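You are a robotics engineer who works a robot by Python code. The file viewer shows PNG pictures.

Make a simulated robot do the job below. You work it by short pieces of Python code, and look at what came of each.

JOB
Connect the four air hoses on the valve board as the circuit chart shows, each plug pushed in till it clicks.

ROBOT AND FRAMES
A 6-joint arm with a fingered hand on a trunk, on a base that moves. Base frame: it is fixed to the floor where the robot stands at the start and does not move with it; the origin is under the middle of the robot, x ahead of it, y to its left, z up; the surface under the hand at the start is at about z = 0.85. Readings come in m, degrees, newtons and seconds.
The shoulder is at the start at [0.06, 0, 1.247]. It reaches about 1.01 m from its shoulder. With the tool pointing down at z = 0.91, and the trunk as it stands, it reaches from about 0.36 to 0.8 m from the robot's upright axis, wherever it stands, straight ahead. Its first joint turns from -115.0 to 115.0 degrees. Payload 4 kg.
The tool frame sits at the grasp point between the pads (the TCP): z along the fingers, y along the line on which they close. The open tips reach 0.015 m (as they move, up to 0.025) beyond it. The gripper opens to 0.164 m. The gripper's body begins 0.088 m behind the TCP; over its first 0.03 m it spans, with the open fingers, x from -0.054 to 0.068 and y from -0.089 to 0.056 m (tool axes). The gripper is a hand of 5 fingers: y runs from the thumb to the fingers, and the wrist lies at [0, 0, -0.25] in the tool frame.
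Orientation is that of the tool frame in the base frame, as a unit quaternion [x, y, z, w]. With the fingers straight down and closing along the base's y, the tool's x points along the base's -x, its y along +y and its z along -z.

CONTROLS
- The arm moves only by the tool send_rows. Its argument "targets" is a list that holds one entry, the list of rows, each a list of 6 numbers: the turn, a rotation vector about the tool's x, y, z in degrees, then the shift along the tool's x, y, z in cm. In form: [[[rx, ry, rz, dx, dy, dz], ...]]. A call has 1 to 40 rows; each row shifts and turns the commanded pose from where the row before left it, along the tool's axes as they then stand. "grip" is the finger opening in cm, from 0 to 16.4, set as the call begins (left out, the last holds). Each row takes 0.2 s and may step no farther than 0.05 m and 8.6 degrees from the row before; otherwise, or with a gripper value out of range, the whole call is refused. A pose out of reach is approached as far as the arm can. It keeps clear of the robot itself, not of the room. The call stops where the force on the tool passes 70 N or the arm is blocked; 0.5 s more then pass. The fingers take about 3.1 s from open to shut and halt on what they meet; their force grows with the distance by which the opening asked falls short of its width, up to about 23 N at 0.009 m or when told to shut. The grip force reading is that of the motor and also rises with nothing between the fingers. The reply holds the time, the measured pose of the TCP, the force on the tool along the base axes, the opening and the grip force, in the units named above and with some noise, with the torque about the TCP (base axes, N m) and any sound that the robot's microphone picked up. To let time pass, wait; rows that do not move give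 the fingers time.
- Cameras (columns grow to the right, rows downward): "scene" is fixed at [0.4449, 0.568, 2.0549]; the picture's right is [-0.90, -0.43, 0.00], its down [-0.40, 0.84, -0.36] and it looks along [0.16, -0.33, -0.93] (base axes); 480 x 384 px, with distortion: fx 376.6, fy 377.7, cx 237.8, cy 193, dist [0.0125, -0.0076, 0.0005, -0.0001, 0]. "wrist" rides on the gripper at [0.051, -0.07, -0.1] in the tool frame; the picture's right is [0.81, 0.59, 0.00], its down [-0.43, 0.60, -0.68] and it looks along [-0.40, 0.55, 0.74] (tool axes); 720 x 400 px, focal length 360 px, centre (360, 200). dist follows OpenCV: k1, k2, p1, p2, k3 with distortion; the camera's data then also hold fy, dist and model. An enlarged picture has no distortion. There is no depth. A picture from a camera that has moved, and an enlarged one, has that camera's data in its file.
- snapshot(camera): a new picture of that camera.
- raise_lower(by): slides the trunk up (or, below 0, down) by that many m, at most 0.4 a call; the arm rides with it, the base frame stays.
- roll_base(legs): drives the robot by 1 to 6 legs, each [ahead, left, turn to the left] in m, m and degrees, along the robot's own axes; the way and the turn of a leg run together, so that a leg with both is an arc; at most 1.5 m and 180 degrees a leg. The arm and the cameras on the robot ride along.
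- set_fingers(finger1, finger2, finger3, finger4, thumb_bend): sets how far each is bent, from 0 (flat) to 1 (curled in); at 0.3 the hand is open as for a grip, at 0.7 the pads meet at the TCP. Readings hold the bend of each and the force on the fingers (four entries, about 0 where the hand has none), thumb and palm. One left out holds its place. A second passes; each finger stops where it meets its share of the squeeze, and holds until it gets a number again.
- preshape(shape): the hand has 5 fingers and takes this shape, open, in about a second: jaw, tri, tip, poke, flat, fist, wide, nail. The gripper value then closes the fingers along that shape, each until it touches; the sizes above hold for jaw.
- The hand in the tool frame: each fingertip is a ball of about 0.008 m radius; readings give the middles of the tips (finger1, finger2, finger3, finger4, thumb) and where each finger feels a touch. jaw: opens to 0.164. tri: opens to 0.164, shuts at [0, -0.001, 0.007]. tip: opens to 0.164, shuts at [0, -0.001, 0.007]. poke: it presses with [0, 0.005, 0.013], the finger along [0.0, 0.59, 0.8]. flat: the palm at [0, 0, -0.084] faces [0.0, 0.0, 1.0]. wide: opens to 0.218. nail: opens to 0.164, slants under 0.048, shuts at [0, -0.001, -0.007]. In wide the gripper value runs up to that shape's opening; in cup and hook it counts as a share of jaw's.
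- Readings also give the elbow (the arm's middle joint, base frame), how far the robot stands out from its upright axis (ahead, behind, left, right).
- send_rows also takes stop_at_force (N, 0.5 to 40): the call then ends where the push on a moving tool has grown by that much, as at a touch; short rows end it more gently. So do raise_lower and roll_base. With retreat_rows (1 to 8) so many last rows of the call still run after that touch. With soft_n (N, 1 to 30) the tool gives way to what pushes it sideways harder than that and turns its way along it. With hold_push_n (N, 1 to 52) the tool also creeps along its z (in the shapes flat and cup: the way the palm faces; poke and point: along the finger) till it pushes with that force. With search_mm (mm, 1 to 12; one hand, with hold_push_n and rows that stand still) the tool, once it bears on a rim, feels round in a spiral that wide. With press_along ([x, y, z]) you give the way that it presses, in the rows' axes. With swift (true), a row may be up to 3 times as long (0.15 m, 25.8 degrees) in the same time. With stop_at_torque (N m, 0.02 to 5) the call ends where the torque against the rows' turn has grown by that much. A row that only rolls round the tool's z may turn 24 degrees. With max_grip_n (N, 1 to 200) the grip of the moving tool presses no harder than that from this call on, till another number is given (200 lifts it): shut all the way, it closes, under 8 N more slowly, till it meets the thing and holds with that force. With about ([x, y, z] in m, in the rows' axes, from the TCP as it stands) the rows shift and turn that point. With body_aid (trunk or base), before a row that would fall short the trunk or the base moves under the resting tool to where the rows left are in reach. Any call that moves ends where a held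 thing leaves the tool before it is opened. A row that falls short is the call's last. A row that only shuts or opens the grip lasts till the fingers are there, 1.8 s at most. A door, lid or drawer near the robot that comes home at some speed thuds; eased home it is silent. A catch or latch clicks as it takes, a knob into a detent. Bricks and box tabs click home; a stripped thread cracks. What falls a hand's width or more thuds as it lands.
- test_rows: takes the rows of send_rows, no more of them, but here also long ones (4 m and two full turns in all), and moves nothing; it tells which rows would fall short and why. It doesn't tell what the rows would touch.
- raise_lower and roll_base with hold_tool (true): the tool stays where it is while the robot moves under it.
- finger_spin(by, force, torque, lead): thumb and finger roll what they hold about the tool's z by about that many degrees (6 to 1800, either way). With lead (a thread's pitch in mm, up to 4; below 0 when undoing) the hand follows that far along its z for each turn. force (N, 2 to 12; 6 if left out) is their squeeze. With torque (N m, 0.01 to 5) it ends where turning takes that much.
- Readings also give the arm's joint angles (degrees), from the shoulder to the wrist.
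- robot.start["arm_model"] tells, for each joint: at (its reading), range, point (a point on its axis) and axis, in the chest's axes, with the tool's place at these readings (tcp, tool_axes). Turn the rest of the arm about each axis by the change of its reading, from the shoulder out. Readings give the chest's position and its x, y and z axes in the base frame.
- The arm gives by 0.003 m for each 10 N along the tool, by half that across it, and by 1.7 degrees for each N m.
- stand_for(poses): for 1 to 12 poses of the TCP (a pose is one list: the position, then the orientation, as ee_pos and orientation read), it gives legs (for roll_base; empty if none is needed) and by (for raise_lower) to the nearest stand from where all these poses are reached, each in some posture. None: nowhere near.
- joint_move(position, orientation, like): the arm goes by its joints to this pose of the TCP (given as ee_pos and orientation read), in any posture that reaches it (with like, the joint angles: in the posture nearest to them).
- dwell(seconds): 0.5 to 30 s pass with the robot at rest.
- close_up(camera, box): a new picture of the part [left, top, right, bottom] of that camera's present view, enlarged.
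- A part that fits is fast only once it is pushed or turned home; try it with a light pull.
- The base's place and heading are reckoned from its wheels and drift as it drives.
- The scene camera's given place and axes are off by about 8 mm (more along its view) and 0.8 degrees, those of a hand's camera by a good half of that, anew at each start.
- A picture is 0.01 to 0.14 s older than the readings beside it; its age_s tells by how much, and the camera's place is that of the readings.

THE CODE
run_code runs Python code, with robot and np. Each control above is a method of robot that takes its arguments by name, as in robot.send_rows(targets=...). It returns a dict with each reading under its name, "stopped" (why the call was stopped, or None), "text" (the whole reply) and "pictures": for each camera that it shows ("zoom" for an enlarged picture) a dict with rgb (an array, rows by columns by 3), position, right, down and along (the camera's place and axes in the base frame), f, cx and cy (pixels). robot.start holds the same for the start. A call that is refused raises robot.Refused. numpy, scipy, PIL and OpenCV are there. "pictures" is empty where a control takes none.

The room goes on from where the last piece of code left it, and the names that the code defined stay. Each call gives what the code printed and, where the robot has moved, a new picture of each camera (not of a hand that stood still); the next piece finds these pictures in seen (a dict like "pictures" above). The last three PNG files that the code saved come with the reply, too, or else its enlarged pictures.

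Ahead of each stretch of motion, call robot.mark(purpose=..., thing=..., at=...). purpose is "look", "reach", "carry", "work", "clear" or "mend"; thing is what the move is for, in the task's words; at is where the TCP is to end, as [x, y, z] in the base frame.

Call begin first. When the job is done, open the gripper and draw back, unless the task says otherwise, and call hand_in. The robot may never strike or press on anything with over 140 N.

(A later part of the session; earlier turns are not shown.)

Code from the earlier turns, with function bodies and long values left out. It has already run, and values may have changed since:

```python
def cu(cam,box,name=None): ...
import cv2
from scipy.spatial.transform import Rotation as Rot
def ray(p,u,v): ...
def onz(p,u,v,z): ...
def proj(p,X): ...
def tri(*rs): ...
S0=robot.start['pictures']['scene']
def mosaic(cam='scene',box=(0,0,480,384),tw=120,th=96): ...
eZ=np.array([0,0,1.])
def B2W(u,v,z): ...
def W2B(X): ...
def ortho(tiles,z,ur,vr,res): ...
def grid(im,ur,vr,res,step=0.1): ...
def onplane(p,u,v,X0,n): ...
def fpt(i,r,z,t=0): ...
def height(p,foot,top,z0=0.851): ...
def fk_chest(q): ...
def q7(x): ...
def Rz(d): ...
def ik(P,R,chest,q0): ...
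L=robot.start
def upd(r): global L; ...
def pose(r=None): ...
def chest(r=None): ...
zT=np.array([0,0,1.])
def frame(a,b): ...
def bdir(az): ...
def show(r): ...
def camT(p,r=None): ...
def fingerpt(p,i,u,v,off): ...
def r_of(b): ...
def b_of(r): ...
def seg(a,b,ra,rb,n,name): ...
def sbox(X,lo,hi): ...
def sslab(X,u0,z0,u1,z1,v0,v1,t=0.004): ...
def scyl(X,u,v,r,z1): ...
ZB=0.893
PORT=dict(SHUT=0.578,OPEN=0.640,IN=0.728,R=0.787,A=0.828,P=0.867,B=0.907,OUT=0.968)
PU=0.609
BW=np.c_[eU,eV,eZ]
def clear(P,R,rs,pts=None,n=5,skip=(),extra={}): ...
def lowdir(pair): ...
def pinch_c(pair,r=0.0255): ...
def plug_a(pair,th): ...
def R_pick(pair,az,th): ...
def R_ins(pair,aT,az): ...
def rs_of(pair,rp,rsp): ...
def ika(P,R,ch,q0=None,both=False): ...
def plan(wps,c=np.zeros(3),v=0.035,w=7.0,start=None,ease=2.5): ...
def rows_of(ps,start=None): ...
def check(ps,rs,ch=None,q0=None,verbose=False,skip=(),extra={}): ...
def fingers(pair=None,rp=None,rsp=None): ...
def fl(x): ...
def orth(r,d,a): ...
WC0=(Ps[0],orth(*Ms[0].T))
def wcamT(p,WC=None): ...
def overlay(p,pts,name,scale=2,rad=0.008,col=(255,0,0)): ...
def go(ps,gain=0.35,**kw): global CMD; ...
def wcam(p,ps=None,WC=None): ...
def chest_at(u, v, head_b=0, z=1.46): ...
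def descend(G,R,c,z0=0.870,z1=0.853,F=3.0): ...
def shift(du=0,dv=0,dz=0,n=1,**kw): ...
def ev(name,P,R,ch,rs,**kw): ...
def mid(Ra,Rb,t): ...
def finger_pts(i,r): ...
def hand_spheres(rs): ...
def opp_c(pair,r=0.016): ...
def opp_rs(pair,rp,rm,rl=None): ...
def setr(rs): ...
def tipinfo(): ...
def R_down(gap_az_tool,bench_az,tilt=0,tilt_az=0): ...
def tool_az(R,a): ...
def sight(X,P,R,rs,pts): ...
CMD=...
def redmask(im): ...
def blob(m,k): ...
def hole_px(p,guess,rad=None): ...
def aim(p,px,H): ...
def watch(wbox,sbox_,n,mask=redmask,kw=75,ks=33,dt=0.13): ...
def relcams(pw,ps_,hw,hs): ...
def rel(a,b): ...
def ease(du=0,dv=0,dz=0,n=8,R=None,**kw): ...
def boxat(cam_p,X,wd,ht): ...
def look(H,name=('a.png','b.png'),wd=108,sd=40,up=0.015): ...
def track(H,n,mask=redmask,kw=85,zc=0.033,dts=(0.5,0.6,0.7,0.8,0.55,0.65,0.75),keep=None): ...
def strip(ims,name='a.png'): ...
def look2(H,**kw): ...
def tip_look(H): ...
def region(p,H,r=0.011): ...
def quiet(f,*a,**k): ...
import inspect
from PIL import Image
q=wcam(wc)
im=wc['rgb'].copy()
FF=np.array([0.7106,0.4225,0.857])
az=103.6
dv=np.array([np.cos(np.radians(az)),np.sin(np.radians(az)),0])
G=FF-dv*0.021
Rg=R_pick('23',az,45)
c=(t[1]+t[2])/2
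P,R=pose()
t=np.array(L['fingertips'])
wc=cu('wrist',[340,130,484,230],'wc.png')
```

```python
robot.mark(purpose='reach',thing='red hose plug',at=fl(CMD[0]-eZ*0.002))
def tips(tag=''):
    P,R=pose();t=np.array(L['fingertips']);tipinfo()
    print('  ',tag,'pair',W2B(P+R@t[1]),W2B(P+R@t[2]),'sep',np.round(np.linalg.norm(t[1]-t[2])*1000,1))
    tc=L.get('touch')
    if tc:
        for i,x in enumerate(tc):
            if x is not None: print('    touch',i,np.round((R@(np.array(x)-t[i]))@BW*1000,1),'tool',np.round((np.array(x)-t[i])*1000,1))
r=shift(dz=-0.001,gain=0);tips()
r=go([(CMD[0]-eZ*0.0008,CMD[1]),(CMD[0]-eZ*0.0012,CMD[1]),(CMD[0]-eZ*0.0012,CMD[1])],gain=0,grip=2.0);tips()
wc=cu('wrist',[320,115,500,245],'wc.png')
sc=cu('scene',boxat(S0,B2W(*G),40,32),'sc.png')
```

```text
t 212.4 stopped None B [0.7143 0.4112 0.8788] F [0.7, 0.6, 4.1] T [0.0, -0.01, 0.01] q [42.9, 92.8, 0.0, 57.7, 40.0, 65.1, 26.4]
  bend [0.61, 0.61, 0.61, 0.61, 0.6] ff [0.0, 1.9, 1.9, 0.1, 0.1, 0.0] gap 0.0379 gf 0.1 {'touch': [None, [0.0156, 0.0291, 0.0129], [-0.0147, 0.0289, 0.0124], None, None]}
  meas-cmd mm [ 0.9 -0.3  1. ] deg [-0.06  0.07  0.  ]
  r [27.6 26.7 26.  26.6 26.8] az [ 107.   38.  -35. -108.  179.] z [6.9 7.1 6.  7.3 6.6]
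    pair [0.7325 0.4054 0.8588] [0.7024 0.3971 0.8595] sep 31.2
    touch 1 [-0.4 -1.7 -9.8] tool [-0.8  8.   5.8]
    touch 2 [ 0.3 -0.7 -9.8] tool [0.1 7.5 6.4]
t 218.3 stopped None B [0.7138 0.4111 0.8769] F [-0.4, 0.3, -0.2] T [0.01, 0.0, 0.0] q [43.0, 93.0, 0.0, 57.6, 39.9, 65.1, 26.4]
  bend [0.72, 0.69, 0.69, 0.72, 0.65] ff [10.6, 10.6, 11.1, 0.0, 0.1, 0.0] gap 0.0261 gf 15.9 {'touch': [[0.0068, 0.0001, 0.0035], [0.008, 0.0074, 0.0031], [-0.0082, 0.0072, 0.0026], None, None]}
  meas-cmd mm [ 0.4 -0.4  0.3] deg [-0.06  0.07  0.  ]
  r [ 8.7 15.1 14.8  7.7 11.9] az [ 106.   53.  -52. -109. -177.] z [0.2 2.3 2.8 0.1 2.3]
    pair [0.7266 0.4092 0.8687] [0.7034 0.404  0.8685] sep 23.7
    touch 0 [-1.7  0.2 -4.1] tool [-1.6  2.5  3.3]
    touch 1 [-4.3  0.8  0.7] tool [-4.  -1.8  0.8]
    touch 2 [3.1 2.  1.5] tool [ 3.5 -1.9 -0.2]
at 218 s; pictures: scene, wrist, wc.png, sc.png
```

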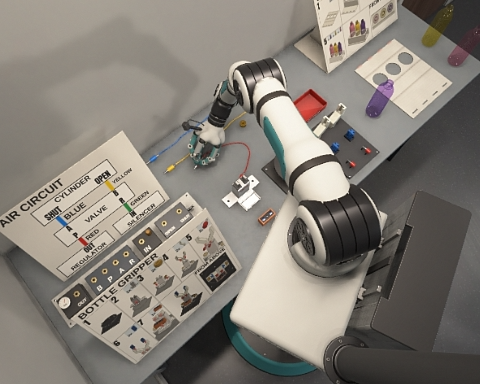

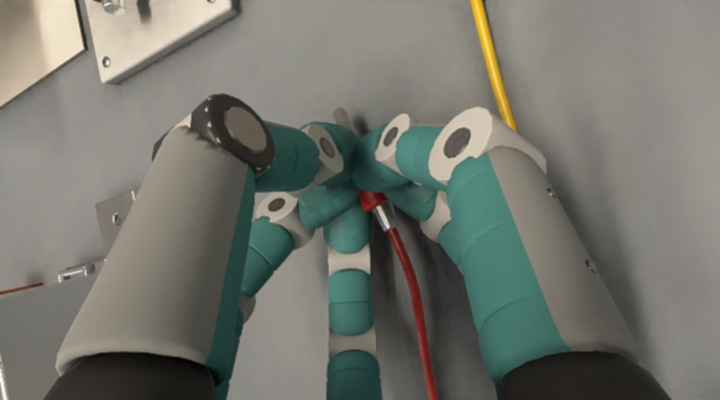

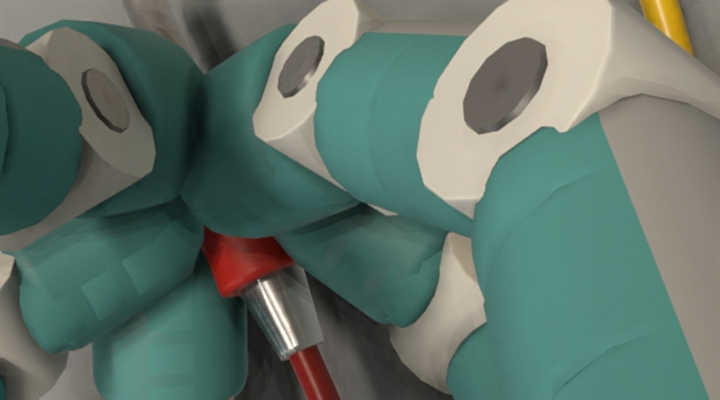

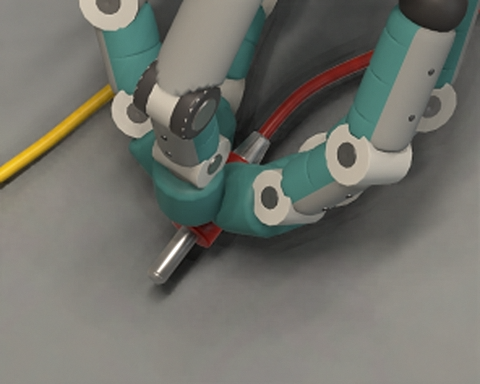

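```python
print(L['text'])
w2=cu('wrist',[290,90,470,250],'w2.png')
q=wcam(wc)
X=tri([(q,291,355),(sc,262,136)]) if False else None
```

```text
t: 218.3
ee_pos: [0.817, 0.105, 0.8769]
orientation: [0.921, -0.073, 0.029, -0.381]
ft_force: [-0.4, 0.3, -0.2]
ft_torque: [0.01, 0.0, 0.0]
finger_gap: 0.0261
grasp_force: 15.9
shape: jaw
bend: [0.72, 0.69, 0.69, 0.72, 0.65]
finger forces: [10.6, 10.6, 11.1, 0.0, 0.1, 0.0]
fingertips: [[0.0084, -0.0024, 0.0002], [0.012, 0.0092, 0.0023], [-0.0117, 0.0091, 0.0028], [-0.0073, -0.0025, 0.0001], [-0.0006, -0.0119, 0.0023]]
touch: [[0.0068, 0.0001, 0.0035], [0.008, 0.0074, 0.0031], [-0.0082, 0.0072, 0.0026], -, -]
joint angles: [43.0, 93.0, 0.0, 57.6, 39.9, 65.1, 26.4]
elbow: [0.619, 0.0919, 1.3893]
joints allow a turn about the tool's z of: [140.0, -190.0]
trunk travel left (down, up): [-0.974, 0.016]
robot x, y, heading: [0.3062, 0.3314, -0.7]
stands out: [0.582, 0.326, 0.308, 0.459]
chest position: [0.3077, 0.3323, 1.4464]
chest axes: [[0.9999, -0.0102, -0.0016], [0.0102, 0.9999, 0.0008], [0.0016, -0.0008, 1.0]]
at 218 s; pictures: w2.png
```

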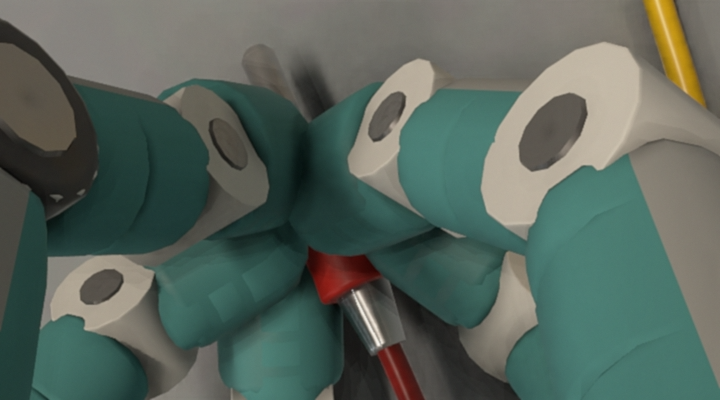

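```python
q=wcam(w2)
for nm,a,b in [('tip',(256,49),(157,278)),('ferr',(388,347),(259,136))]:
    X,e=tri(ray(q,*a),ray(sc,*b));print(nm,W2B(X),e,'tool',np.round(CMD[1].T@(X-CMD[0])*1000,1))
    print('   wrist on table',W2B(onz(q,*a,0.857)),' scene on table',W2B(onz(sc,*b,0.857)))
# before closing, for reference
print('before scene', W2B(onz(sc,171,276,0.857)),W2B(onz(sc,274,140,0.857)))
print(q['position'],W2B(q['position']))
```

```text
tip [0.7058 0.4422 0.8677] [0.0018, 0.0018] tool [ -0.2 -16.   28.6]
   wrist on table [0.7017 0.4472 0.857 ]  scene on table [0.7095 0.4384 0.857 ]
ferr [0.7189 0.3918 0.8715] [0.0014, 0.0014] tool [  0.7  18.1 -10.9]
   wrist on table [0.7137 0.3921 0.857 ]  scene on table [0.7251 0.3866 0.857 ]
before scene [0.7073 0.435  0.857 ] [0.7212 0.3842 0.857 ]
[0.8629 0.0756 0.9977] [0.7674 0.4016 0.9977]
at 218 s; pictures: none, as the robot has not moved
```

```python
r=upd(robot.dwell(seconds=8));show(r);tips()
w3=cu('wrist',[290,90,470,250],'w3.png')
sc2=cu('scene',boxat(S0,B2W(*G),40,32),'sc.png')
```

```text
t 226.4 stopped None B [0.7138 0.4111 0.8769] F [0.4, 0.5, -1.4] T [0.01, 0.0, 0.03] q [43.0, 93.0, 0.0, 57.6, 39.9, 65.1, 26.4]
  bend [0.72, 0.69, 0.69, 0.72, 0.65] ff [11.9, 11.3, 11.7, 0.1, 0.1, 0.0] gap 0.0264 gf 16.4 {'touch': [[0.0065, -0.0004, 0.0027], [0.0081, 0.0061, 0.0032], [-0.008, 0.0066, 0.0028], None, None]}
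  r [ 7.5 15.1 14.1  7.7 11.8] az [ 113.   53.  -58. -109. -180.] z [0.  2.3 3.6 0.1 0.9]
    pair [0.7266 0.4092 0.8687] [0.7028 0.4056 0.8691] sep 24.0
    touch 0 [-0.4 -0.  -3.7] tool [-0.4  2.6  2.7]
    touch 1 [-4.5  1.8  1.6] tool [-3.9 -3.1  0.9]
    touch 2 [3.8 1.  1.2] tool [ 3.9 -0.9 -0.8]
at 227 s; pictures: scene, wrist, w3.png, sc.png
```

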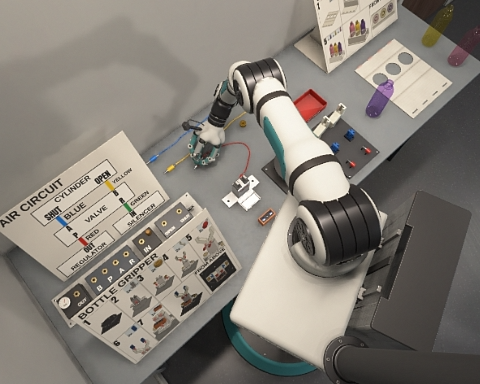

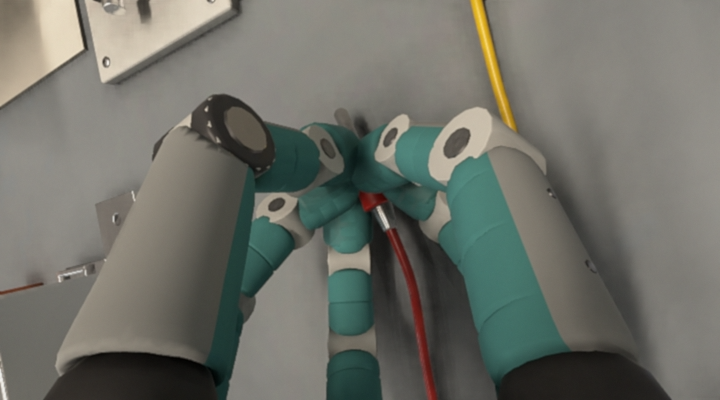

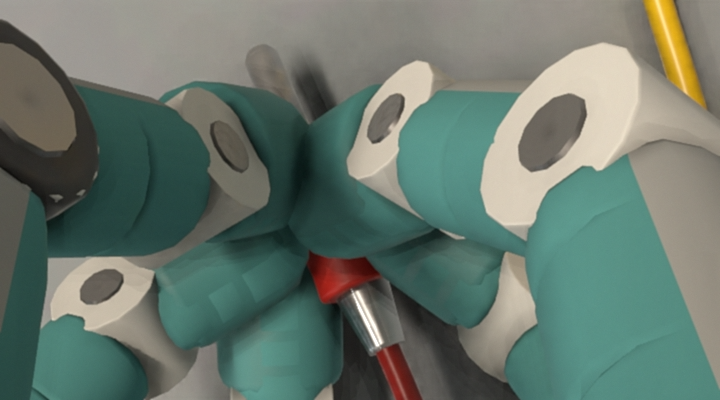

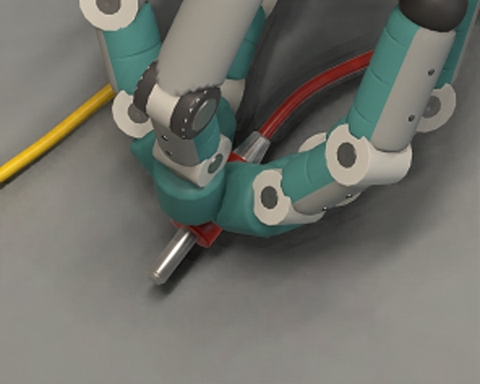

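```python
def shifted(p,d):
    q=dict(p);q['position']=np.array(p['position'])+B2W(d[0],d[1],0);return q
CMD=[0.5*(CMD[0]+pose()[0]),CMD[1]]
q=wcam(w3);s_=shifted(sc2,(-0.0027,0.0042))
pt=[]
for nm,a,b in [('tip',(259,50),(157,278)),('ferr',(387,348),(259,136))]:
    X,e=tri(ray(q,*a),ray(s_,*b));pt.append(CMD[1].T@(X-CMD[0]));print(nm,W2B(X),e,'tool',np.round(pt[-1]*1000,1))
tipT=pt[0];aT=pt[0]-pt[1];print(np.linalg.norm(aT));aT/=np.linalg.norm(aT);print(aT,np.degrees(np.arccos(aT[2])))
cT=tipT+aT*((np.array([0,0.0065,0.003])-tipT)@aT);print('pinch',cT*1000,np.linalg.norm(tipT-cT))
rsB=[0.009,0.015,0.015,0.009,0.012]
aw=CMD[1]@aT;ax=np.cross(aw,-eZ);ax/=np.linalg.norm(ax);full=np.degrees(np.arccos(-aw[2]));print(full)
T0=W2B(CMD[0]+CMD[1]@tipT)
for ang in (60,70,80,full):
    R1=Rot.from_rotvec(ax*np.radians(ang)).as_matrix()@CMD[1]
    ev(str(ang),B2W(T0[0],T0[1],0.85)-R1@tipT,R1,chest(),rsB)
```

```text
tip [0.7047 0.4443 0.8626] [0.0006, 0.0006] tool [ -0.9 -14.2  34.1]
ferr [0.7177 0.393  0.8673] [0.0005, 0.0005] tool [-0.3 20.  -6.7]
0.05319381283900867
[-0.0117 -0.6423  0.7663] 39.97480093993865
pinch [-0.4685  9.6523  5.6351] 0.037148850619492794
84.94925254430427
    60 [[15, 73, 93, -54, 18, 135], [15, 73, 93, 126, -18, -45]] [(-2, 'air', 'cam'), (82, 'module', 'f4prox'), (128, 'wall', 'palm')]
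    70 [[10, 75, 92, -68, 27, 153], [10, 75, 92, 112, -27, -27]] [(-12, 'air', 'cam'), (81, 'module', 'f4prox'), (126, 'bsign', 'wrist')]
    80 [[4, 79, 89, -71, 37, 161], [4, 79, 89, 109, -37, -19]] [(-13, 'air', 'cam'), (82, 'module', 'f4prox'), (114, 'bsign', 'fore')]
    84.94925254430427 [[2, 81, 87, -71, 43, 163], [2, 81, 87, 109, -43, -17]] [(-9, 'air', 'cam'), (83, 'module', 'f4prox'), (105, 'bsign', 'fore')]
at 227 s; pictures: none, as the robot has not moved
```

```python
R1=Rot.from_rotvec(ax*np.radians(78)).as_matrix()@CMD[1]
for T in [(0.69,0.41),(0.68,0.40),(0.68,0.42),(0.67,0.41)]:
    ps=plan([(B2W((T0[0]+T[0])/2,(T0[1]+T[1])/2,0.872),mid(CMD[1],R1,0.5)),(B2W(T[0],T[1],0.861),R1)],tipT,v=0.02,w=6.5)
    print(T);check(ps,rsB)
```

```text
(0.69, 0.41)
14 rows; qmin [  9.  69.  58. -78.  13.  26.] qmax [ 43.  93.  98.  40.  65. 165.] maxstep [ 3.  5.  7. 29.  8. 31.] end [  9.  75.  96. -78.  34. 165.] 
    [(4, 'air', 'cam', 13), (7, 'table', 'f2tip', 0), (60, 'module', 'f4prox', 13), (68, 'blocks', 'f5prox', 13), (74, 'wall', 'wrist', 0)]
(0.68, 0.4)
14 rows; qmin [ 10.  68.  58. -82.  12.  26.] qmax [ 43.  93. 100.  40.  65. 167.] maxstep [ 3.  5.  7. 31.  8. 33.] end [ 10.  75.  98. -82.  33. 167.] 
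    [(7, 'table', 'f2tip', 0), (17, 'air', 'cam', 13), (50, 'module', 'f4prox', 13), (72, 'blocks', 'f5prox', 13), (74, 'wall', 'wrist', 0)]
(0.68, 0.42)
14 rows; qmin [  8.  68.  58. -78.  13.  26.] qmax [ 43.  93. 100.  40.  65. 166.] maxstep [ 4.  5.  8. 30.  8. 33.] end [  8.  75.  97. -78.  34. 166.] 
    [(7, 'table', 'f2tip', 0), (10, 'air', 'cam', 13), (52, 'module', 'f4prox', 13), (57, 'blocks', 'f5prox', 13), (74, 'wall', 'wrist', 0)]
(0.67, 0.41)
14 rows; qmin [  9.  68.  58. -82.  12.  26.] qmax [ 43.  93. 101.  40.  65. 169.] maxstep [ 4.  5.  8. 33.  8. 35.] end [  9.  74.  99. -82.  33. 169.] 
    [(7, 'table', 'f2tip', 0), (20, 'air', 'cam', 13), (41, 'module', 'f4prox', 13), (61, 'blocks', 'f5prox', 13), (74, 'wall', 'wrist', 0)]
at 227 s; pictures: none, as the robot has not moved
```

```python
Rz=lambda a:Rot.from_rotvec(eZ*np.radians(a)).as_matrix()
for ang,yaw,T in [(72,0,(0.69,0.41)),(72,15,(0.70,0.42)),(72,25,(0.70,0.43)),(72,-15,(0.68,0.41))]:
    R1=Rz(yaw)@Rot.from_rotvec(ax*np.radians(ang)).as_matrix()@CMD[1]
    ps=plan([(B2W((T0[0]+T[0])/2,(T0[1]+T[1])/2,0.872),mid(CMD[1],R1,0.5)),(B2W(T[0],T[1],0.861),R1)],tipT,v=0.02,w=6.5)
    print(ang,yaw,T);check(ps,rsB)
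for nm in ['OUT','B','P','A','R','IN','OPEN','SHUT']:
    for az in (-90,-135,180,135,90):
        R=R_down(0,az);ev(nm+str(az),B2W(PU,PORT[nm],ZB+0.035),R,chest(),rsB)
```

```text
72 0 (0.69, 0.41)
13 rows; qmin [ 12.  69.  58. -77.  13.  26.] qmax [ 43.  93.  98.  40.  65. 160.] maxstep [ 3.  5.  7. 29.  8. 32.] end [ 12.  73.  97. -77.  28. 160.] 
    [(7, 'table', 'f2tip', 0), (14, 'air', 'cam', 12), (63, 'module', 'f4prox', 12), (74, 'wall', 'wrist', 0), (79, 'blocks', 'f5prox', 12)]
72 15 (0.7, 0.42)
14 rows; qmin [ 12.  69.  58. -96.  10.  25.] qmax [ 43.  93. 101.  40.  65. 165.] maxstep [ 3.  5.  7. 40.  7. 41.] end [ 12.  72. 100. -96.  25. 165.] 
    [(7, 'table', 'f3tip', 0), (29, 'air', 'cam', 13), (68, 'module', 'f4prox', 13), (73, 'blocks', 'f5prox', 13), (73, 'wall', 'wrist', 0)]
72 25 (0.7, 0.43)
14 rows; qmin [  12.   68.   58. -111.    7.   23.] qmax [ 43.  93. 103.  40.  65. 171.] maxstep [ 3.  5.  7. 57.  7. 57.] end [  12.   72.  103. -111.   25.  171.] 
    [(7, 'table', 'f3tip', 0), (46, 'air', 'cam', 13), (62, 'blocks', 'cam', 13), (66, 'module', 'f4prox', 13), (73, 'wall', 'wrist', 0)]
72 -15 (0.68, 0.41)
14 rows; qmin [ 12.  69.  58. -59.  17.  26.] qmax [ 43.  93.  96.  40.  65. 157.] maxstep [ 3.  5.  7. 20.  8. 24.] end [ 12.  74.  93. -59.  31. 157.] 
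    [(7, 'table', 'f2tip', 0), (17, 'air', 'cam', 13), (61, 'module', 'f4prox', 12), (74, 'wall', 'wrist', 0), (81, 'blocks', 'f5prox', 13)]
    OUT-90 [[-31, 83, 55, 0, 42, 143], [-31, 83, 55, 180, -42, -37]] [(28, 'lwall', 'cam'), (64, 'air', 'f1prox'), (67, 'rib2', 'f3prox')]
    OUT-135 [[-31, 83, 55, 0, 42, -172], [-31, 83, 55, 180, -42, 8]] [(52, 'air', 'cam'), (64, 'lwall', 'wrist'), (68, 'bsign', 'wrist')]
    OUT180 [[-31, 83, 55, 0, 42, -127], [-31, 83, 55, 180, -42, 53]] [(59, 'air', 'f5prox'), (64, 'lwall', 'wrist'), (67, 'rib2', 'f2prox')]
    OUT135 [[-31, 83, 55, 0, 42, -82], [-31, 83, 55, 180, -42, 98]] [(61, 'lwall', 'f3prox'), (67, 'air', 'f4prox'), (68, 'bsign', 'wrist')]
    OUT90 [[-31, 83, 55, 0, 42, -37], [-31, 83, 55, 180, -42, 143]] [(46, 'rib2', 'cam'), (64, 'air', 'f4prox'), (64, 'lwall', 'wrist')]
    B-90 [[-27, 76, 70, 0, 34, 139], [-27, 76, 70, 180, -34, -41]] [(53, 'rib2', 'f4prox'), (64, 'air', 'f1prox'), (68, 'bsign', 'wrist')]
    B-135 [[-27, 76, 70, 0, 34, -176], [-27, 76, 70, 180, -34, 4]] [(47, 'rib2', 'f3prox'), (52, 'air', 'cam'), (68, 'bsign', 'wrist')]
    B180 [[-27, 76, 70, 0, 34, -131], [-27, 76, 70, 180, -34, 49]] [(56, 'rib2', 'f2prox'), (59, 'air', 'f5prox'), (68, 'bsign', 'wrist')]
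    B135 [[-27, 76, 70, 0, 34, -86], [-27, 76, 70, 180, -34, 94]] [(47, 'rib2', 'f2prox'), (67, 'air', 'f4prox'), (68, 'bsign', 'wrist')]
    B90 [[-27, 76, 70, 0, 34, -41], [-27, 76, 70, 180, -34, 139]] [(46, 'rib2', 'cam'), (64, 'air', 'f4prox'), (68, 'bsign', 'wrist')]
    P-90 [[-25, 73, 78, 0, 29, 137], [-25, 73, 78, 180, -29, -43]] [(52, 'rib2', 'f4prox'), (64, 'air', 'f1prox'), (68, 'bsign', 'wrist')]
    P-135 [[-25, 73, 78, 0, 29, -178], [-25, 73, 78, 180, -29, 2]] [(47, 'rib2', 'f3prox'), (52, 'air', 'cam'), (68, 'bsign', 'wrist')]
    P180 [[-25, 73, 78, 0, 29, -133], [-25, 73, 78, 180, -29, 47]] [(56, 'rib2', 'f2prox'), (59, 'air', 'f5prox'), (68, 'bsign', 'wrist')]
    P135 [[-25, 73, 78, 0, 29, -88], [-25, 73, 78, 180, -29, 92]] [(47, 'rib2', 'f2prox'), (67, 'air', 'f4prox'), (68, 'bsign', 'wrist')]
    P90 [[-25, 73, 78, 0, 29, -43], [-25, 73, 78, 180, -29, 137]] [(52, 'rib2', 'f1prox'), (64, 'air', 'f4prox'), (68, 'bsign', 'wrist')]
    A-90 [[-22, 70, 85, 0, 25, 134], [-22, 70, 85, 180, -25, -46]] [(52, 'rib2', 'f4prox'), (64, 'air', 'f1prox'), (68, 'bsign', 'wrist')]
    A-135 [[-22, 70, 85, 0, 25, 179], [-22, 70, 85, 180, -25, -1]] [(52, 'air', 'cam'), (56, 'rib2', 'f3prox'), (68, 'bsign', 'wrist')]
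    A180 [[-22, 70, 85, 0, 25, -136], [-22, 70, 85, 180, -25, 44]] [(56, 'rib2', 'f3prox'), (59, 'air', 'f5prox'), (68, 'bsign', 'wrist')]
    A135 [[-22, 70, 85, 0, 25, -91], [-22, 70, 85, 180, -25, 89]] [(47, 'rib2', 'f2prox'), (67, 'air', 'f4prox'), (68, 'bsign', 'wrist')]
    A90 [[-22, 70, 85, 0, 25, -46], [-22, 70, 85, 180, -25, 134]] [(61, 'rib2', 'palm'), (64, 'air', 'f4prox'), (68, 'bsign', 'wrist')]
    R-90 [[-18, 68, 91, 0, 21, 131], [-18, 68, 91, 180, -21, -49]] [(55, 'cone', 'f2mid'), (64, 'air', 'f1prox'), (68, 'bsign', 'wrist')]
    R-135 [[-18, 68, 91, 0, 21, 176], [-18, 68, 91, 180, -21, -4]] [(49, 'cone', 'f2mid'), (52, 'air', 'cam'), (68, 'bsign', 'wrist')]
    R180 [[-18, 68, 91, 0, 21, -139], [-18, 68, 91, 180, -21, 41]] [(52, 'cone', 'f1mid'), (59, 'air', 'f5prox'), (65, 'rib2', 'f3prox')]
    R135 [[-18, 68, 91, 0, 21, -94], [-18, 68, 91, 180, -21, 86]] [(57, 'cone', 'f1mid'), (67, 'air', 'f4prox'), (68, 'bsign', 'wrist')]
    R90 [[-18, 68, 91, 0, 21, -49], [-18, 68, 91, 180, -21, 131]] [(48, 'cone', 'f5mid'), (64, 'air', 'f4prox'), (67, 'rib2', 'f2prox')]
    IN-90 [[-13, 66, 98, 0, 16, 126], [-13, 66, 98, 180, -16, -54]] [(6, 'cone', 'f2tip'), (64, 'air', 'f1prox'), (68, 'bsign', 'wrist')]
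    IN-135 [[-13, 66, 98, 0, 16, 171], [-13, 66, 98, 180, -16, -9]] [(5, 'cone', 'f2tip'), (52, 'air', 'cam'), (68, 'bsign', 'wrist')]
    IN180 [[-13, 66, 98, 0, 16, -144], [-13, 66, 98, 180, -16, 36]] [(8, 'cone', 'f1tip'), (59, 'air', 'f5prox'), (68, 'bsign', 'wrist')]
    IN135 [[-13, 66, 98, 0, 16, -99], [-13, 66, 98, 180, -16, 81]] [(9, 'cone', 'f5tip'), (67, 'air', 'f4prox'), (68, 'bsign', 'wrist')]
    IN90 [[-13, 66, 98, 0, 16, -54], [-13, 66, 98, 180, -16, 126]] [(6, 'cone', 'f5tip'), (46, 'rib1', 'cam'), (64, 'air', 'f4prox')]
    OPEN-90 [[-4, 63, 106, 0, 10, 116], [-4, 63, 106, 180, -10, -64]] [(21, 'cone', 'f5mid'), (52, 'rib1', 'f4prox'), (64, 'air', 'f1prox')]
    OPEN-135 [[-4, 63, 106, 0, 10, 161], [-4, 63, 106, 180, -10, -19]] [(27, 'cone', 'f5tip'), (47, 'rib1', 'f3prox'), (52, 'air', 'cam')]
    OPEN180 [[-4, 63, 106, 0, 10, -154], [-4, 63, 106, 180, -10, 26]] [(25, 'cone', 'f4mid'), (56, 'rib1', 'f2prox'), (59, 'air', 'f5prox')]
    OPEN135 [[-4, 63, 106, 0, 10, -109], [-4, 63, 106, 180, -10, 71]] [(21, 'cone', 'f3tip'), (47, 'rib1', 'f2prox'), (67, 'air', 'f4prox')]
    OPEN90 [[-4, 63, 106, 0, 10, -64], [-4, 63, 106, 180, -10, 116]] [(24, 'cone', 'f3tip'), (52, 'rib1', 'f1prox'), (64, 'air', 'f4prox')]
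    SHUT-90 [[4, 63, 110, -1, 7, 109], [4, 63, 110, 179, -7, -71]] [(52, 'rib1', 'f4prox'), (64, 'air', 'f1prox'), (67, 'cone', 'f5prox')]
    SHUT-135 [[4, 63, 110, -1, 7, 154], [4, 63, 110, 179, -7, -26]] [(52, 'air', 'cam'), (56, 'rib1', 'f3prox'), (68, 'bsign', 'wrist')]
    SHUT180 [[4, 63, 110, -1, 7, -161], [4, 63, 110, 179, -7, 19]] [(56, 'rib1', 'f3prox'), (59, 'air', 'f5prox'), (68, 'bsign', 'wrist')]
    SHUT135 [[4, 63, 110, -1, 7, -116], [4, 63, 110, 179, -7, 64]] [(47, 'rib1', 'f2prox'), (67, 'air', 'f4prox'), (68, 'bsign', 'wrist')]
    SHUT90 [[4, 63, 110, -1, 7, -71], [4, 63, 110, 179, -7, 109]] [(61, 'rib1', 'palm'), (64, 'air', 'f4prox'), (68, 'bsign', 'wrist')]
at 227 s; pictures: none, as the robot has not moved
```

```python
R1=Rz(-15)@Rot.from_rotvec(ax*np.radians(72)).as_matrix()@CMD[1];T=(0.68,0.41)
ps=plan([(B2W((T0[0]+T[0])/2,(T0[1]+T[1])/2,0.872),mid(CMD[1],R1,0.5)),(B2W(T[0],T[1],0.859),R1)],tipT,v=0.02,w=6.5)
robot.mark(purpose='work',thing='red hose plug: stand it on its tip to swivel it in the fingers',at=fl(ps[-1][0]))
r=go(ps);tips()
w4=cu('wrist',[290,90,470,250],'w4.png')
s4=cu('scene',boxat(S0,CMD[0],40,32),'s4.png')
```

```text
t 230.6 stopped None B [0.6809 0.4121 0.8961] F [-0.9, -0.2, 0.6] T [0.04, 0.01, 0.01] q [12.7, 74.0, 0.0, 93.7, -60.7, 31.1, 158.4]
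  bend [0.73, 0.69, 0.69, 0.73, 0.65] ff [0.0, 10.6, 10.5, 0.1, 0.0, 0.1] gap 0.0264 gf 16.5 {'touch': [None, [0.0073, 0.0069, 0.0032], [-0.0079, 0.0069, 0.0028], None, None]}
  meas-cmd mm [ 0.3 -0.8  0.3] deg [-0.07 -0.44 -0.02]
  r [ 7.7 14.1 14.1  7.  11.8] az [ 118.   57.  -58. -114. -180.] z [-1.2  3.2  3.6 -0.3  0.9]
    pair [0.6925 0.4035 0.897 ] [0.6688 0.404  0.8961] sep 23.7
    touch 1 [-4.5  0.8 -0.4] tool [-4.5 -0.8  0. ]
    touch 2 [4.  0.8 0.5] tool [ 4.  -0.6 -0.8]
at 231 s; pictures: scene, wrist, w4.png, s4.png
```

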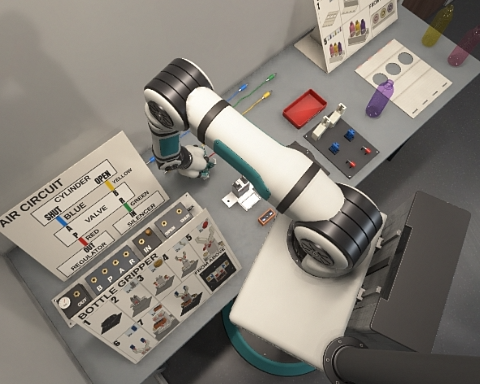

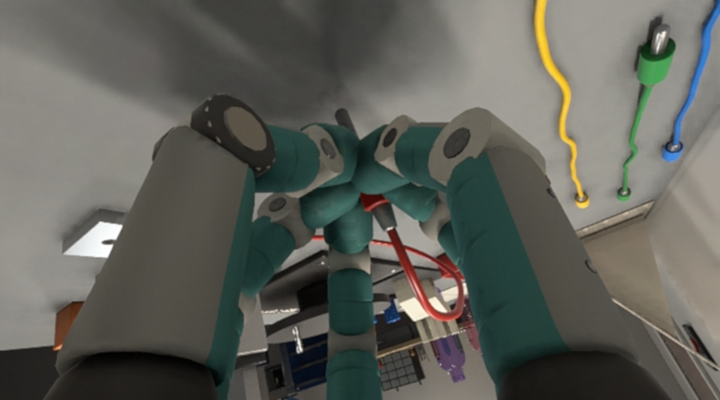

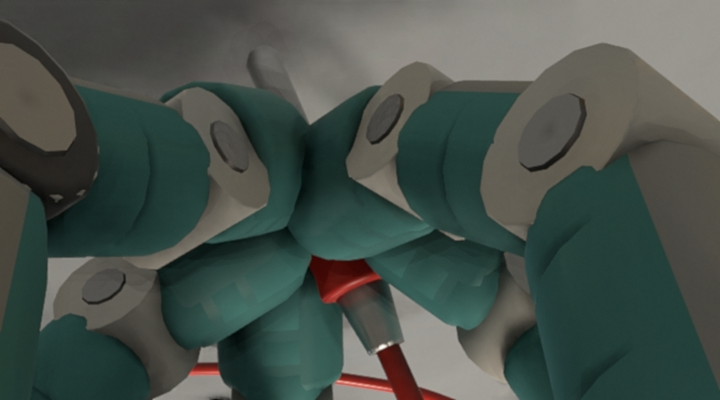

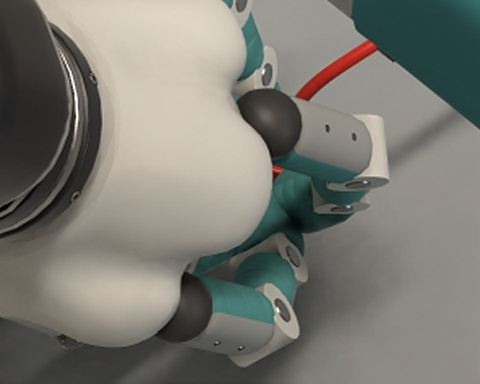

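```python
print(W2B(CMD[0]+CMD[1]@tipT),W2B(CMD[1]@aT))
robot.mark(purpose='work',thing='red hose plug: swivel it in line with the fingers',at=fl(CMD[0]-eZ*0.01))
ps=[(CMD[0]-eZ*0.002*(i+1),CMD[1]) for i in range(9)]
r=go(ps,stop_at_force=5.0);tips()
print('tip at',W2B(CMD[0]+CMD[1]@tipT), W2B(pose()[0]+pose()[1]@tipT))
w4=cu('wrist',[290,90,470,250],'w4.png')
```

```text
[0.6802 0.4097 0.8591] [ 0.0055  0.2237 -0.9747]
t 233.1 stopped stopped in row 7: the force on the tool changed by as much as was asked; the commanded pose now lies on the row's line, as far along as the tool got B [0.6819 0.4128 0.8877] F [0.7, 0.0, 0.3] T [0.01, -0.01, 0.01] q [12.6, 75.3, 0.0, 92.5, -60.8, 31.1, 158.7]
  bend [0.73, 0.69, 0.69, 0.73, 0.65] ff [0.0, 11.0, 11.2, 0.0, 0.0, 0.0] gap 0.0264 gf 16.2 {'touch': [None, [0.0085, 0.0065, 0.0024], [-0.008, 0.0075, 0.0043], None, None]}
  meas-cmd mm [ 1.2  0.2 -0. ] deg [-0.05 -0.29 -0.01]
  r [ 7.7 14.1 14.1  7.  11.8] az [ 118.   57.  -58. -114. -180.] z [-1.2  3.2  3.6 -0.3  0.9]
    pair [0.6935 0.4043 0.8886] [0.6698 0.4047 0.8877] sep 23.7
    touch 1 [-3.3  1.5  0.1] tool [-3.3 -1.2 -0.8]
    touch 2 [ 3.9 -0.4 -0.6] tool [3.9 0.  0.7]
tip at [0.6807 0.4098 0.8509] [0.6816 0.4099 0.8509]
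at 233 s; pictures: scene, wrist, w4.png
```

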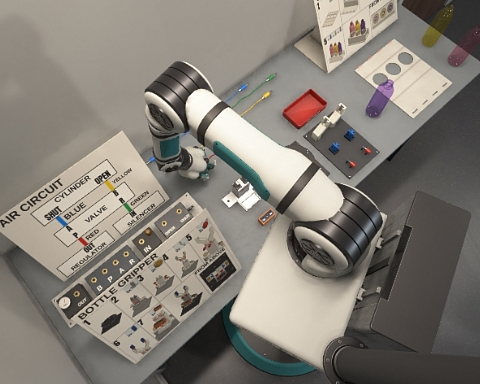

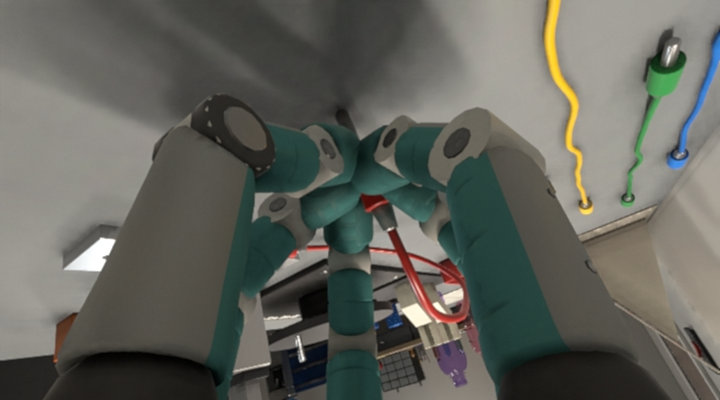

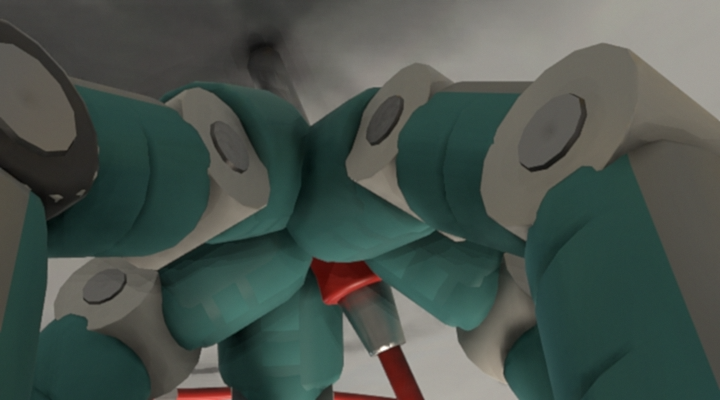

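```python
def vault(dh,dp,F=5.0,n=None,**kw):
    # hand turns back by dh, plug rises by dp (deg), tip stays
    global aT,tipT,CMD
    P0,R0=CMD;k=R0@np.array([1.,0,0]);a0=R0@aT;Tp=P0+R0@tipT;X0=P0+R0@cT
    if np.cross(a0,R0@zT)@k<0: k=-k
    n=n or int(np.ceil(max(dh,dp)/3.0));ps=[]
    for i in range(n):
        f=(i+1)/n
        Rp=Rot.from_rotvec(k*np.radians(dp*f)).as_matrix();Rh=Rot.from_rotvec(-k*np.radians(dh*f)).as_matrix()@R0
        ps.append((Tp+Rp@(X0-Tp)-Rh@cT,Rh))
    ps=[(P0,R0)]+ps
    d=mid(R0,ps[-1][1],0.5).T@(-eZ)
    r=go(ps,gain=0,hold_push_n=F,press_along=fl(d),**kw)
    aT=Rh.T@Rp@a0;tipT=Rh.T@(Tp-ps[-1][0]);return r
r=vault(12,8);tips();print(r['text'].split('\n')[0:3]);print(aT,tipT)
w4=cu('wrist',[290,90,470,250],'w4.png')
q=wcam(w4);print(proj(q,CMD[0]+CMD[1]@tipT),proj(q,CMD[0]+CMD[1]@(tipT-aT*0.0532)))
```

```text
t 236.7 stopped None B [0.6821 0.4179 0.8886] F [-0.8, -1.7, 3.3] T [-0.06, 0.13, 0.0] q [17.8, 72.1, 0.0, 96.0, -52.1, 19.6, 145.9]
  bend [0.73, 0.69, 0.69, 0.73, 0.65] ff [0.0, 13.0, 13.4, 0.0, 0.0, 0.1] gap 0.0264 gf 16.8 {'touch': [None, [0.0079, 0.0067, 0.0041], [-0.0081, 0.0073, 0.0066], None, None]}
  meas-cmd mm [ 0.9  0.5 -2.2] deg [-0.35 -0.12 -0.13]
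  r [ 7.3 14.  14.4  6.6 11.8] az [ 101.   56.  -56. -112. -180.] z [-1.5  1.9  3.2 -0.8  0.9]
    pair [0.6934 0.4095 0.8891] [0.6699 0.4095 0.8874] sep 23.5
    touch 1 [-3.5  0.6 -2.5] tool [-3.6 -1.2  2.2]
    touch 2 [ 4.  -0.3 -3.4] tool [ 3.9 -0.7  3.4]
['t: 236.7', 'ee_pos: [0.7903, 0.1234, 0.8886]', 'orientation: [0.97, -0.205, -0.019, 0.133]']
[-0.0117 -0.3415  0.9398] [-0.0009 -0.003   0.0405]
[298.2272  81.2916] [370.8613 340.5206]
at 237 s; pictures: scene, wrist, w4.png
```

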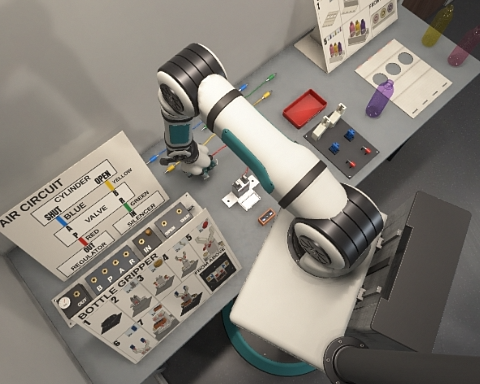

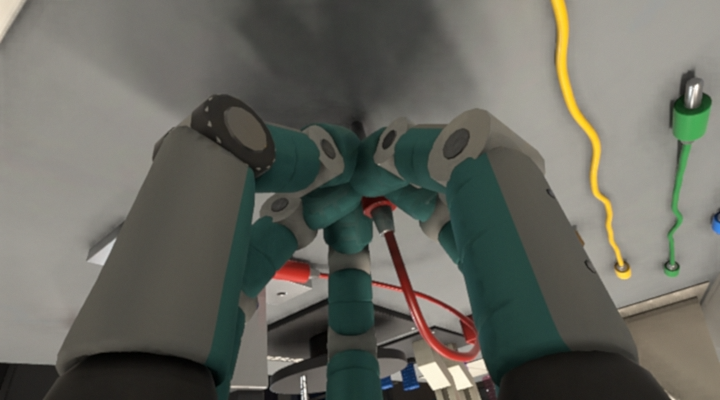

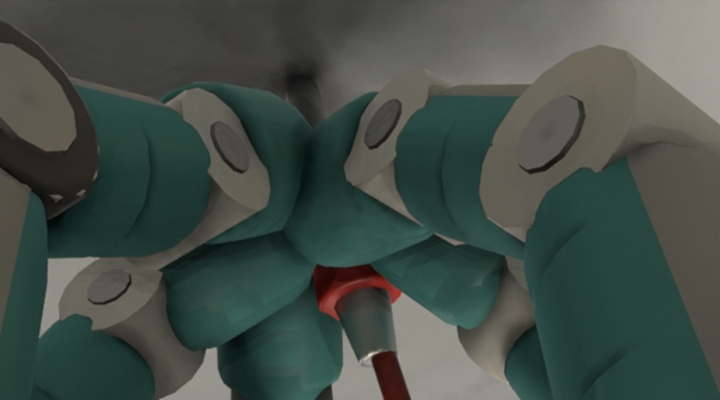

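```python
# plug slid ~2 mm up through the pinch
dzs=0.002
CMD=[CMD[0]-eZ*dzs,CMD[1]];tipT=tipT-aT*dzs
r=vault(9,4,F=4.0);tips();print(aT,tipT)
w4=cu('wrist',[290,90,470,250],'w4.png')
q=wcam(w4);print(proj(q,CMD[0]+CMD[1]@tipT),proj(q,CMD[0]+CMD[1]@(tipT-aT*0.0532)))
s4=cu('scene',boxat(S0,CMD[0]+CMD[1]@tipT,40,32),'s4.png')
```

```text
t 240.1 stopped None B [0.6815 0.419  0.8899] F [-0.3, -0.4, 4.0] T [-0.04, 0.0, 0.02] q [22.2, 70.6, 0.0, 97.6, -31.0, 12.5, 121.0]
  bend [0.73, 0.7, 0.7, 0.73, 0.65] ff [0.1, 13.3, 13.4, 0.0, 0.0, 0.1] gap 0.0252 gf 15.2 {'touch': [None, [0.0075, 0.0068, 0.0019], [-0.0086, 0.007, 0.0029], None, None]}
  meas-cmd mm [ 0.3 -0.2 -0.7] deg [-0.41 -0.1   0.2 ]
  r [ 5.8 14.8 14.7  6.6 11.8] az [ 113.   56.  -56. -112. -180.] z [-1.3  2.8  2.9 -0.8  0.9]
    pair [0.6937 0.4104 0.8883] [0.6692 0.4107 0.8877] sep 24.5
    touch 1 [-4.8  1.6  0.7] tool [-4.8 -1.4 -0.9]
    touch 2 [ 3.6  1.1 -0.1] tool [ 3.6 -1.2  0. ]
[-0.0117 -0.1213  0.9925] [-0.0009  0.0054  0.0405]
[325.4982 113.8911] [359.4718 342.1606]
at 240 s; pictures: scene, wrist, w4.png, s4.png
```

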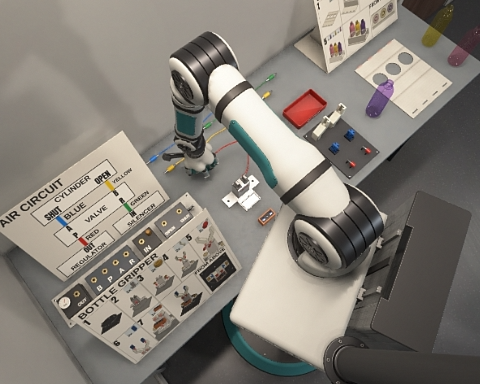

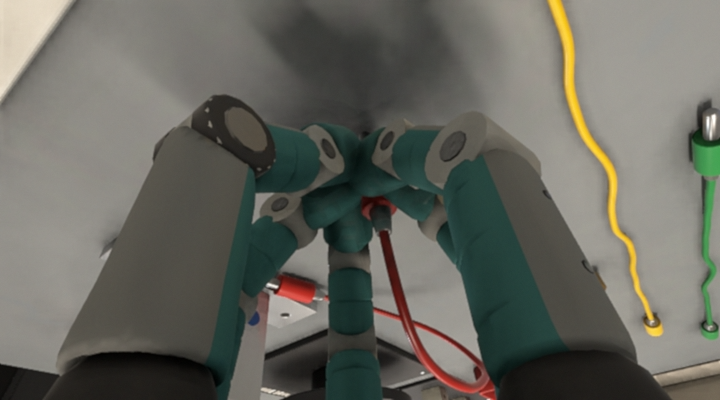

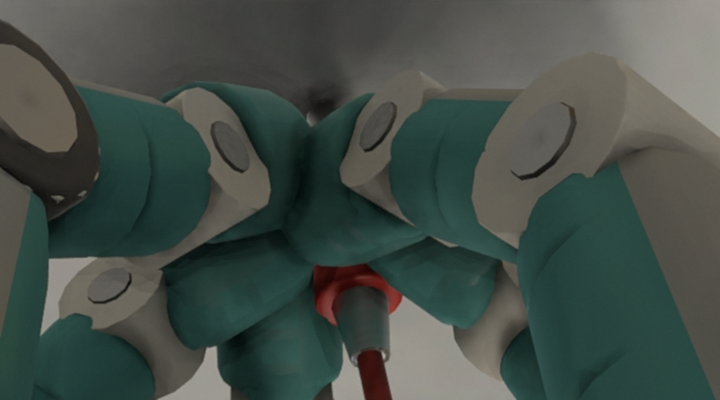

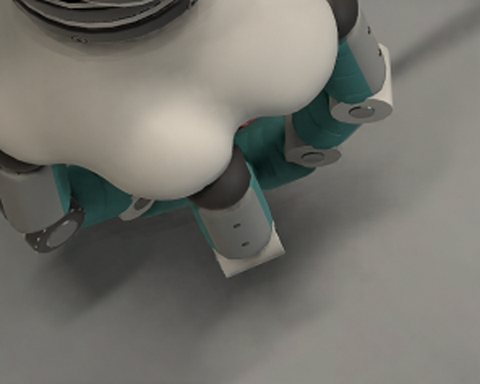

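```python
w5=cu('wrist',[345,115,405,148],'w5.png')
g=w5['rgb'].astype(float);Image.fromarray(np.clip((g/255)**0.55*330,0,255).astype(np.uint8)).save('w5.png')
w6=cu('wrist',[345,190,435,240],'w6.png')
g=w6['rgb'].astype(float);Image.fromarray(np.clip((g/255)**0.6*300,0,255).astype(np.uint8)).save('w6.png')
print(w5['f'],w6['f'])
```

```text
4324.2 2882.8
at 240 s; pictures: w5.png, w6.png
```

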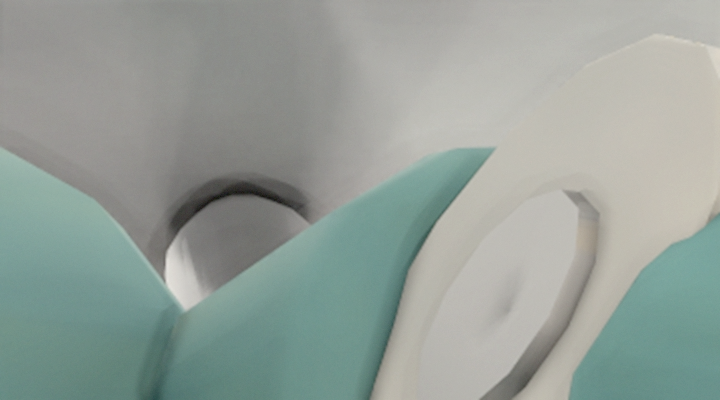

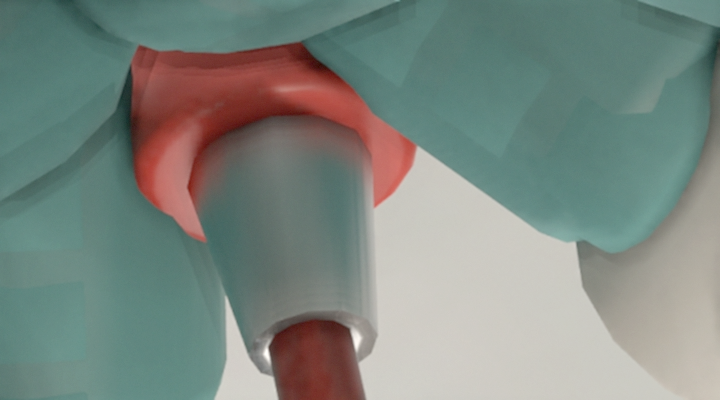

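```python
def avgpose(n=6):
    # readings of still robot (snapshots move nothing)
    return None
Pm,Rm=pose()
for name,ps_ in [('cmd',CMD),('meas',[Pm,Rm])]:
    q5=wcam(w5,ps_);q6=wcam(w6,ps_)
    Tp=onz(q5,243,258,0.8502)
    o,d=ray(q6,314,345);b=d@(o-Tp);s=-b-np.sqrt(b*b-((o-Tp)@(o-Tp)-0.0532**2));Fe=o+d*s
    a=(Tp-Fe)/0.0532
    tT=ps_[1].T@(Tp-ps_[0]);fT=ps_[1].T@(Fe-ps_[0])
    print(name,'tip',W2B(Tp),'tool',np.round(tT*1000,1),'ferr',np.round(fT*1000,1),'a tool',np.round(ps_[1].T@a,3),'a bench',W2B(a),'dist',s,'rear px',proj(q6,Tp-a*0.0435), 'rear depth',(Tp-a*0.0435-o)@q6['along'])
print(WC0[0], wc['position'], pose()[1].T@(w6['position']-pose()[0]))
```

```text
cmd tip [0.6798 0.4091 0.8502] tool [-1.7  5.8 41.2] ferr [ -1.7  17.1 -10.8] a tool [-0.001 -0.211  0.978] a bench [ 0.0159  0.1061 -0.9942] dist 0.1358313226089252 rear px [281.1233 177.5164] rear depth 0.14080697384837507
meas tip [0.6805 0.409  0.8502] tool [-1.5  5.5 40.6] ferr [ -1.2  16.3 -11.5] a tool [-0.005 -0.204  0.979] a bench [ 0.0137  0.0921 -0.9957] dist 0.13470697978340637 rear px [281.0312 177.0472] rear depth 0.13974950432330477
[ 0.0501 -0.0698 -0.1015] [0.864  0.0774 0.9993] [ 0.0499 -0.0701 -0.101 ]
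at 240 s; pictures: none, as the robot has not moved
```

```python
P,R=pose();Wp=P+R@np.array([0,0,-0.25])
a=cu('scene',boxat(S0,Wp,60,48),'a.png');print(a['f'],(Wp-a['position'])@a['along'],proj(a,Wp))
im=a['rgb'].copy()
u,v=proj(a,Wp);k=a['f']/((Wp-a['position'])@a['along'])
for rr in (0.03,0.04,0.05): cv2.circle(im,(int(u),int(v)),int(rr*k),(255,255,0),1)
Image.fromarray(im).resize((960,768)).save('a.png')
b=cu('scene',[0,230,180,374]);im=b['rgb'].copy()
for vv,col in ((1.08,(255,255,0)),(1.10,(0,255,0))):
    for uu in np.arange(0.3,0.9,0.03):
        x,y=proj(b,B2W(uu,vv,0.85));cv2.circle(im,(int(x),int(y)),1,col,-1)
Image.fromarray(im).resize((960,768)).save('b.png')
```

```text
3014.6 1.0455919102683648 [239.5858 192.0214]
at 240 s; pictures: a.png, b.png
```

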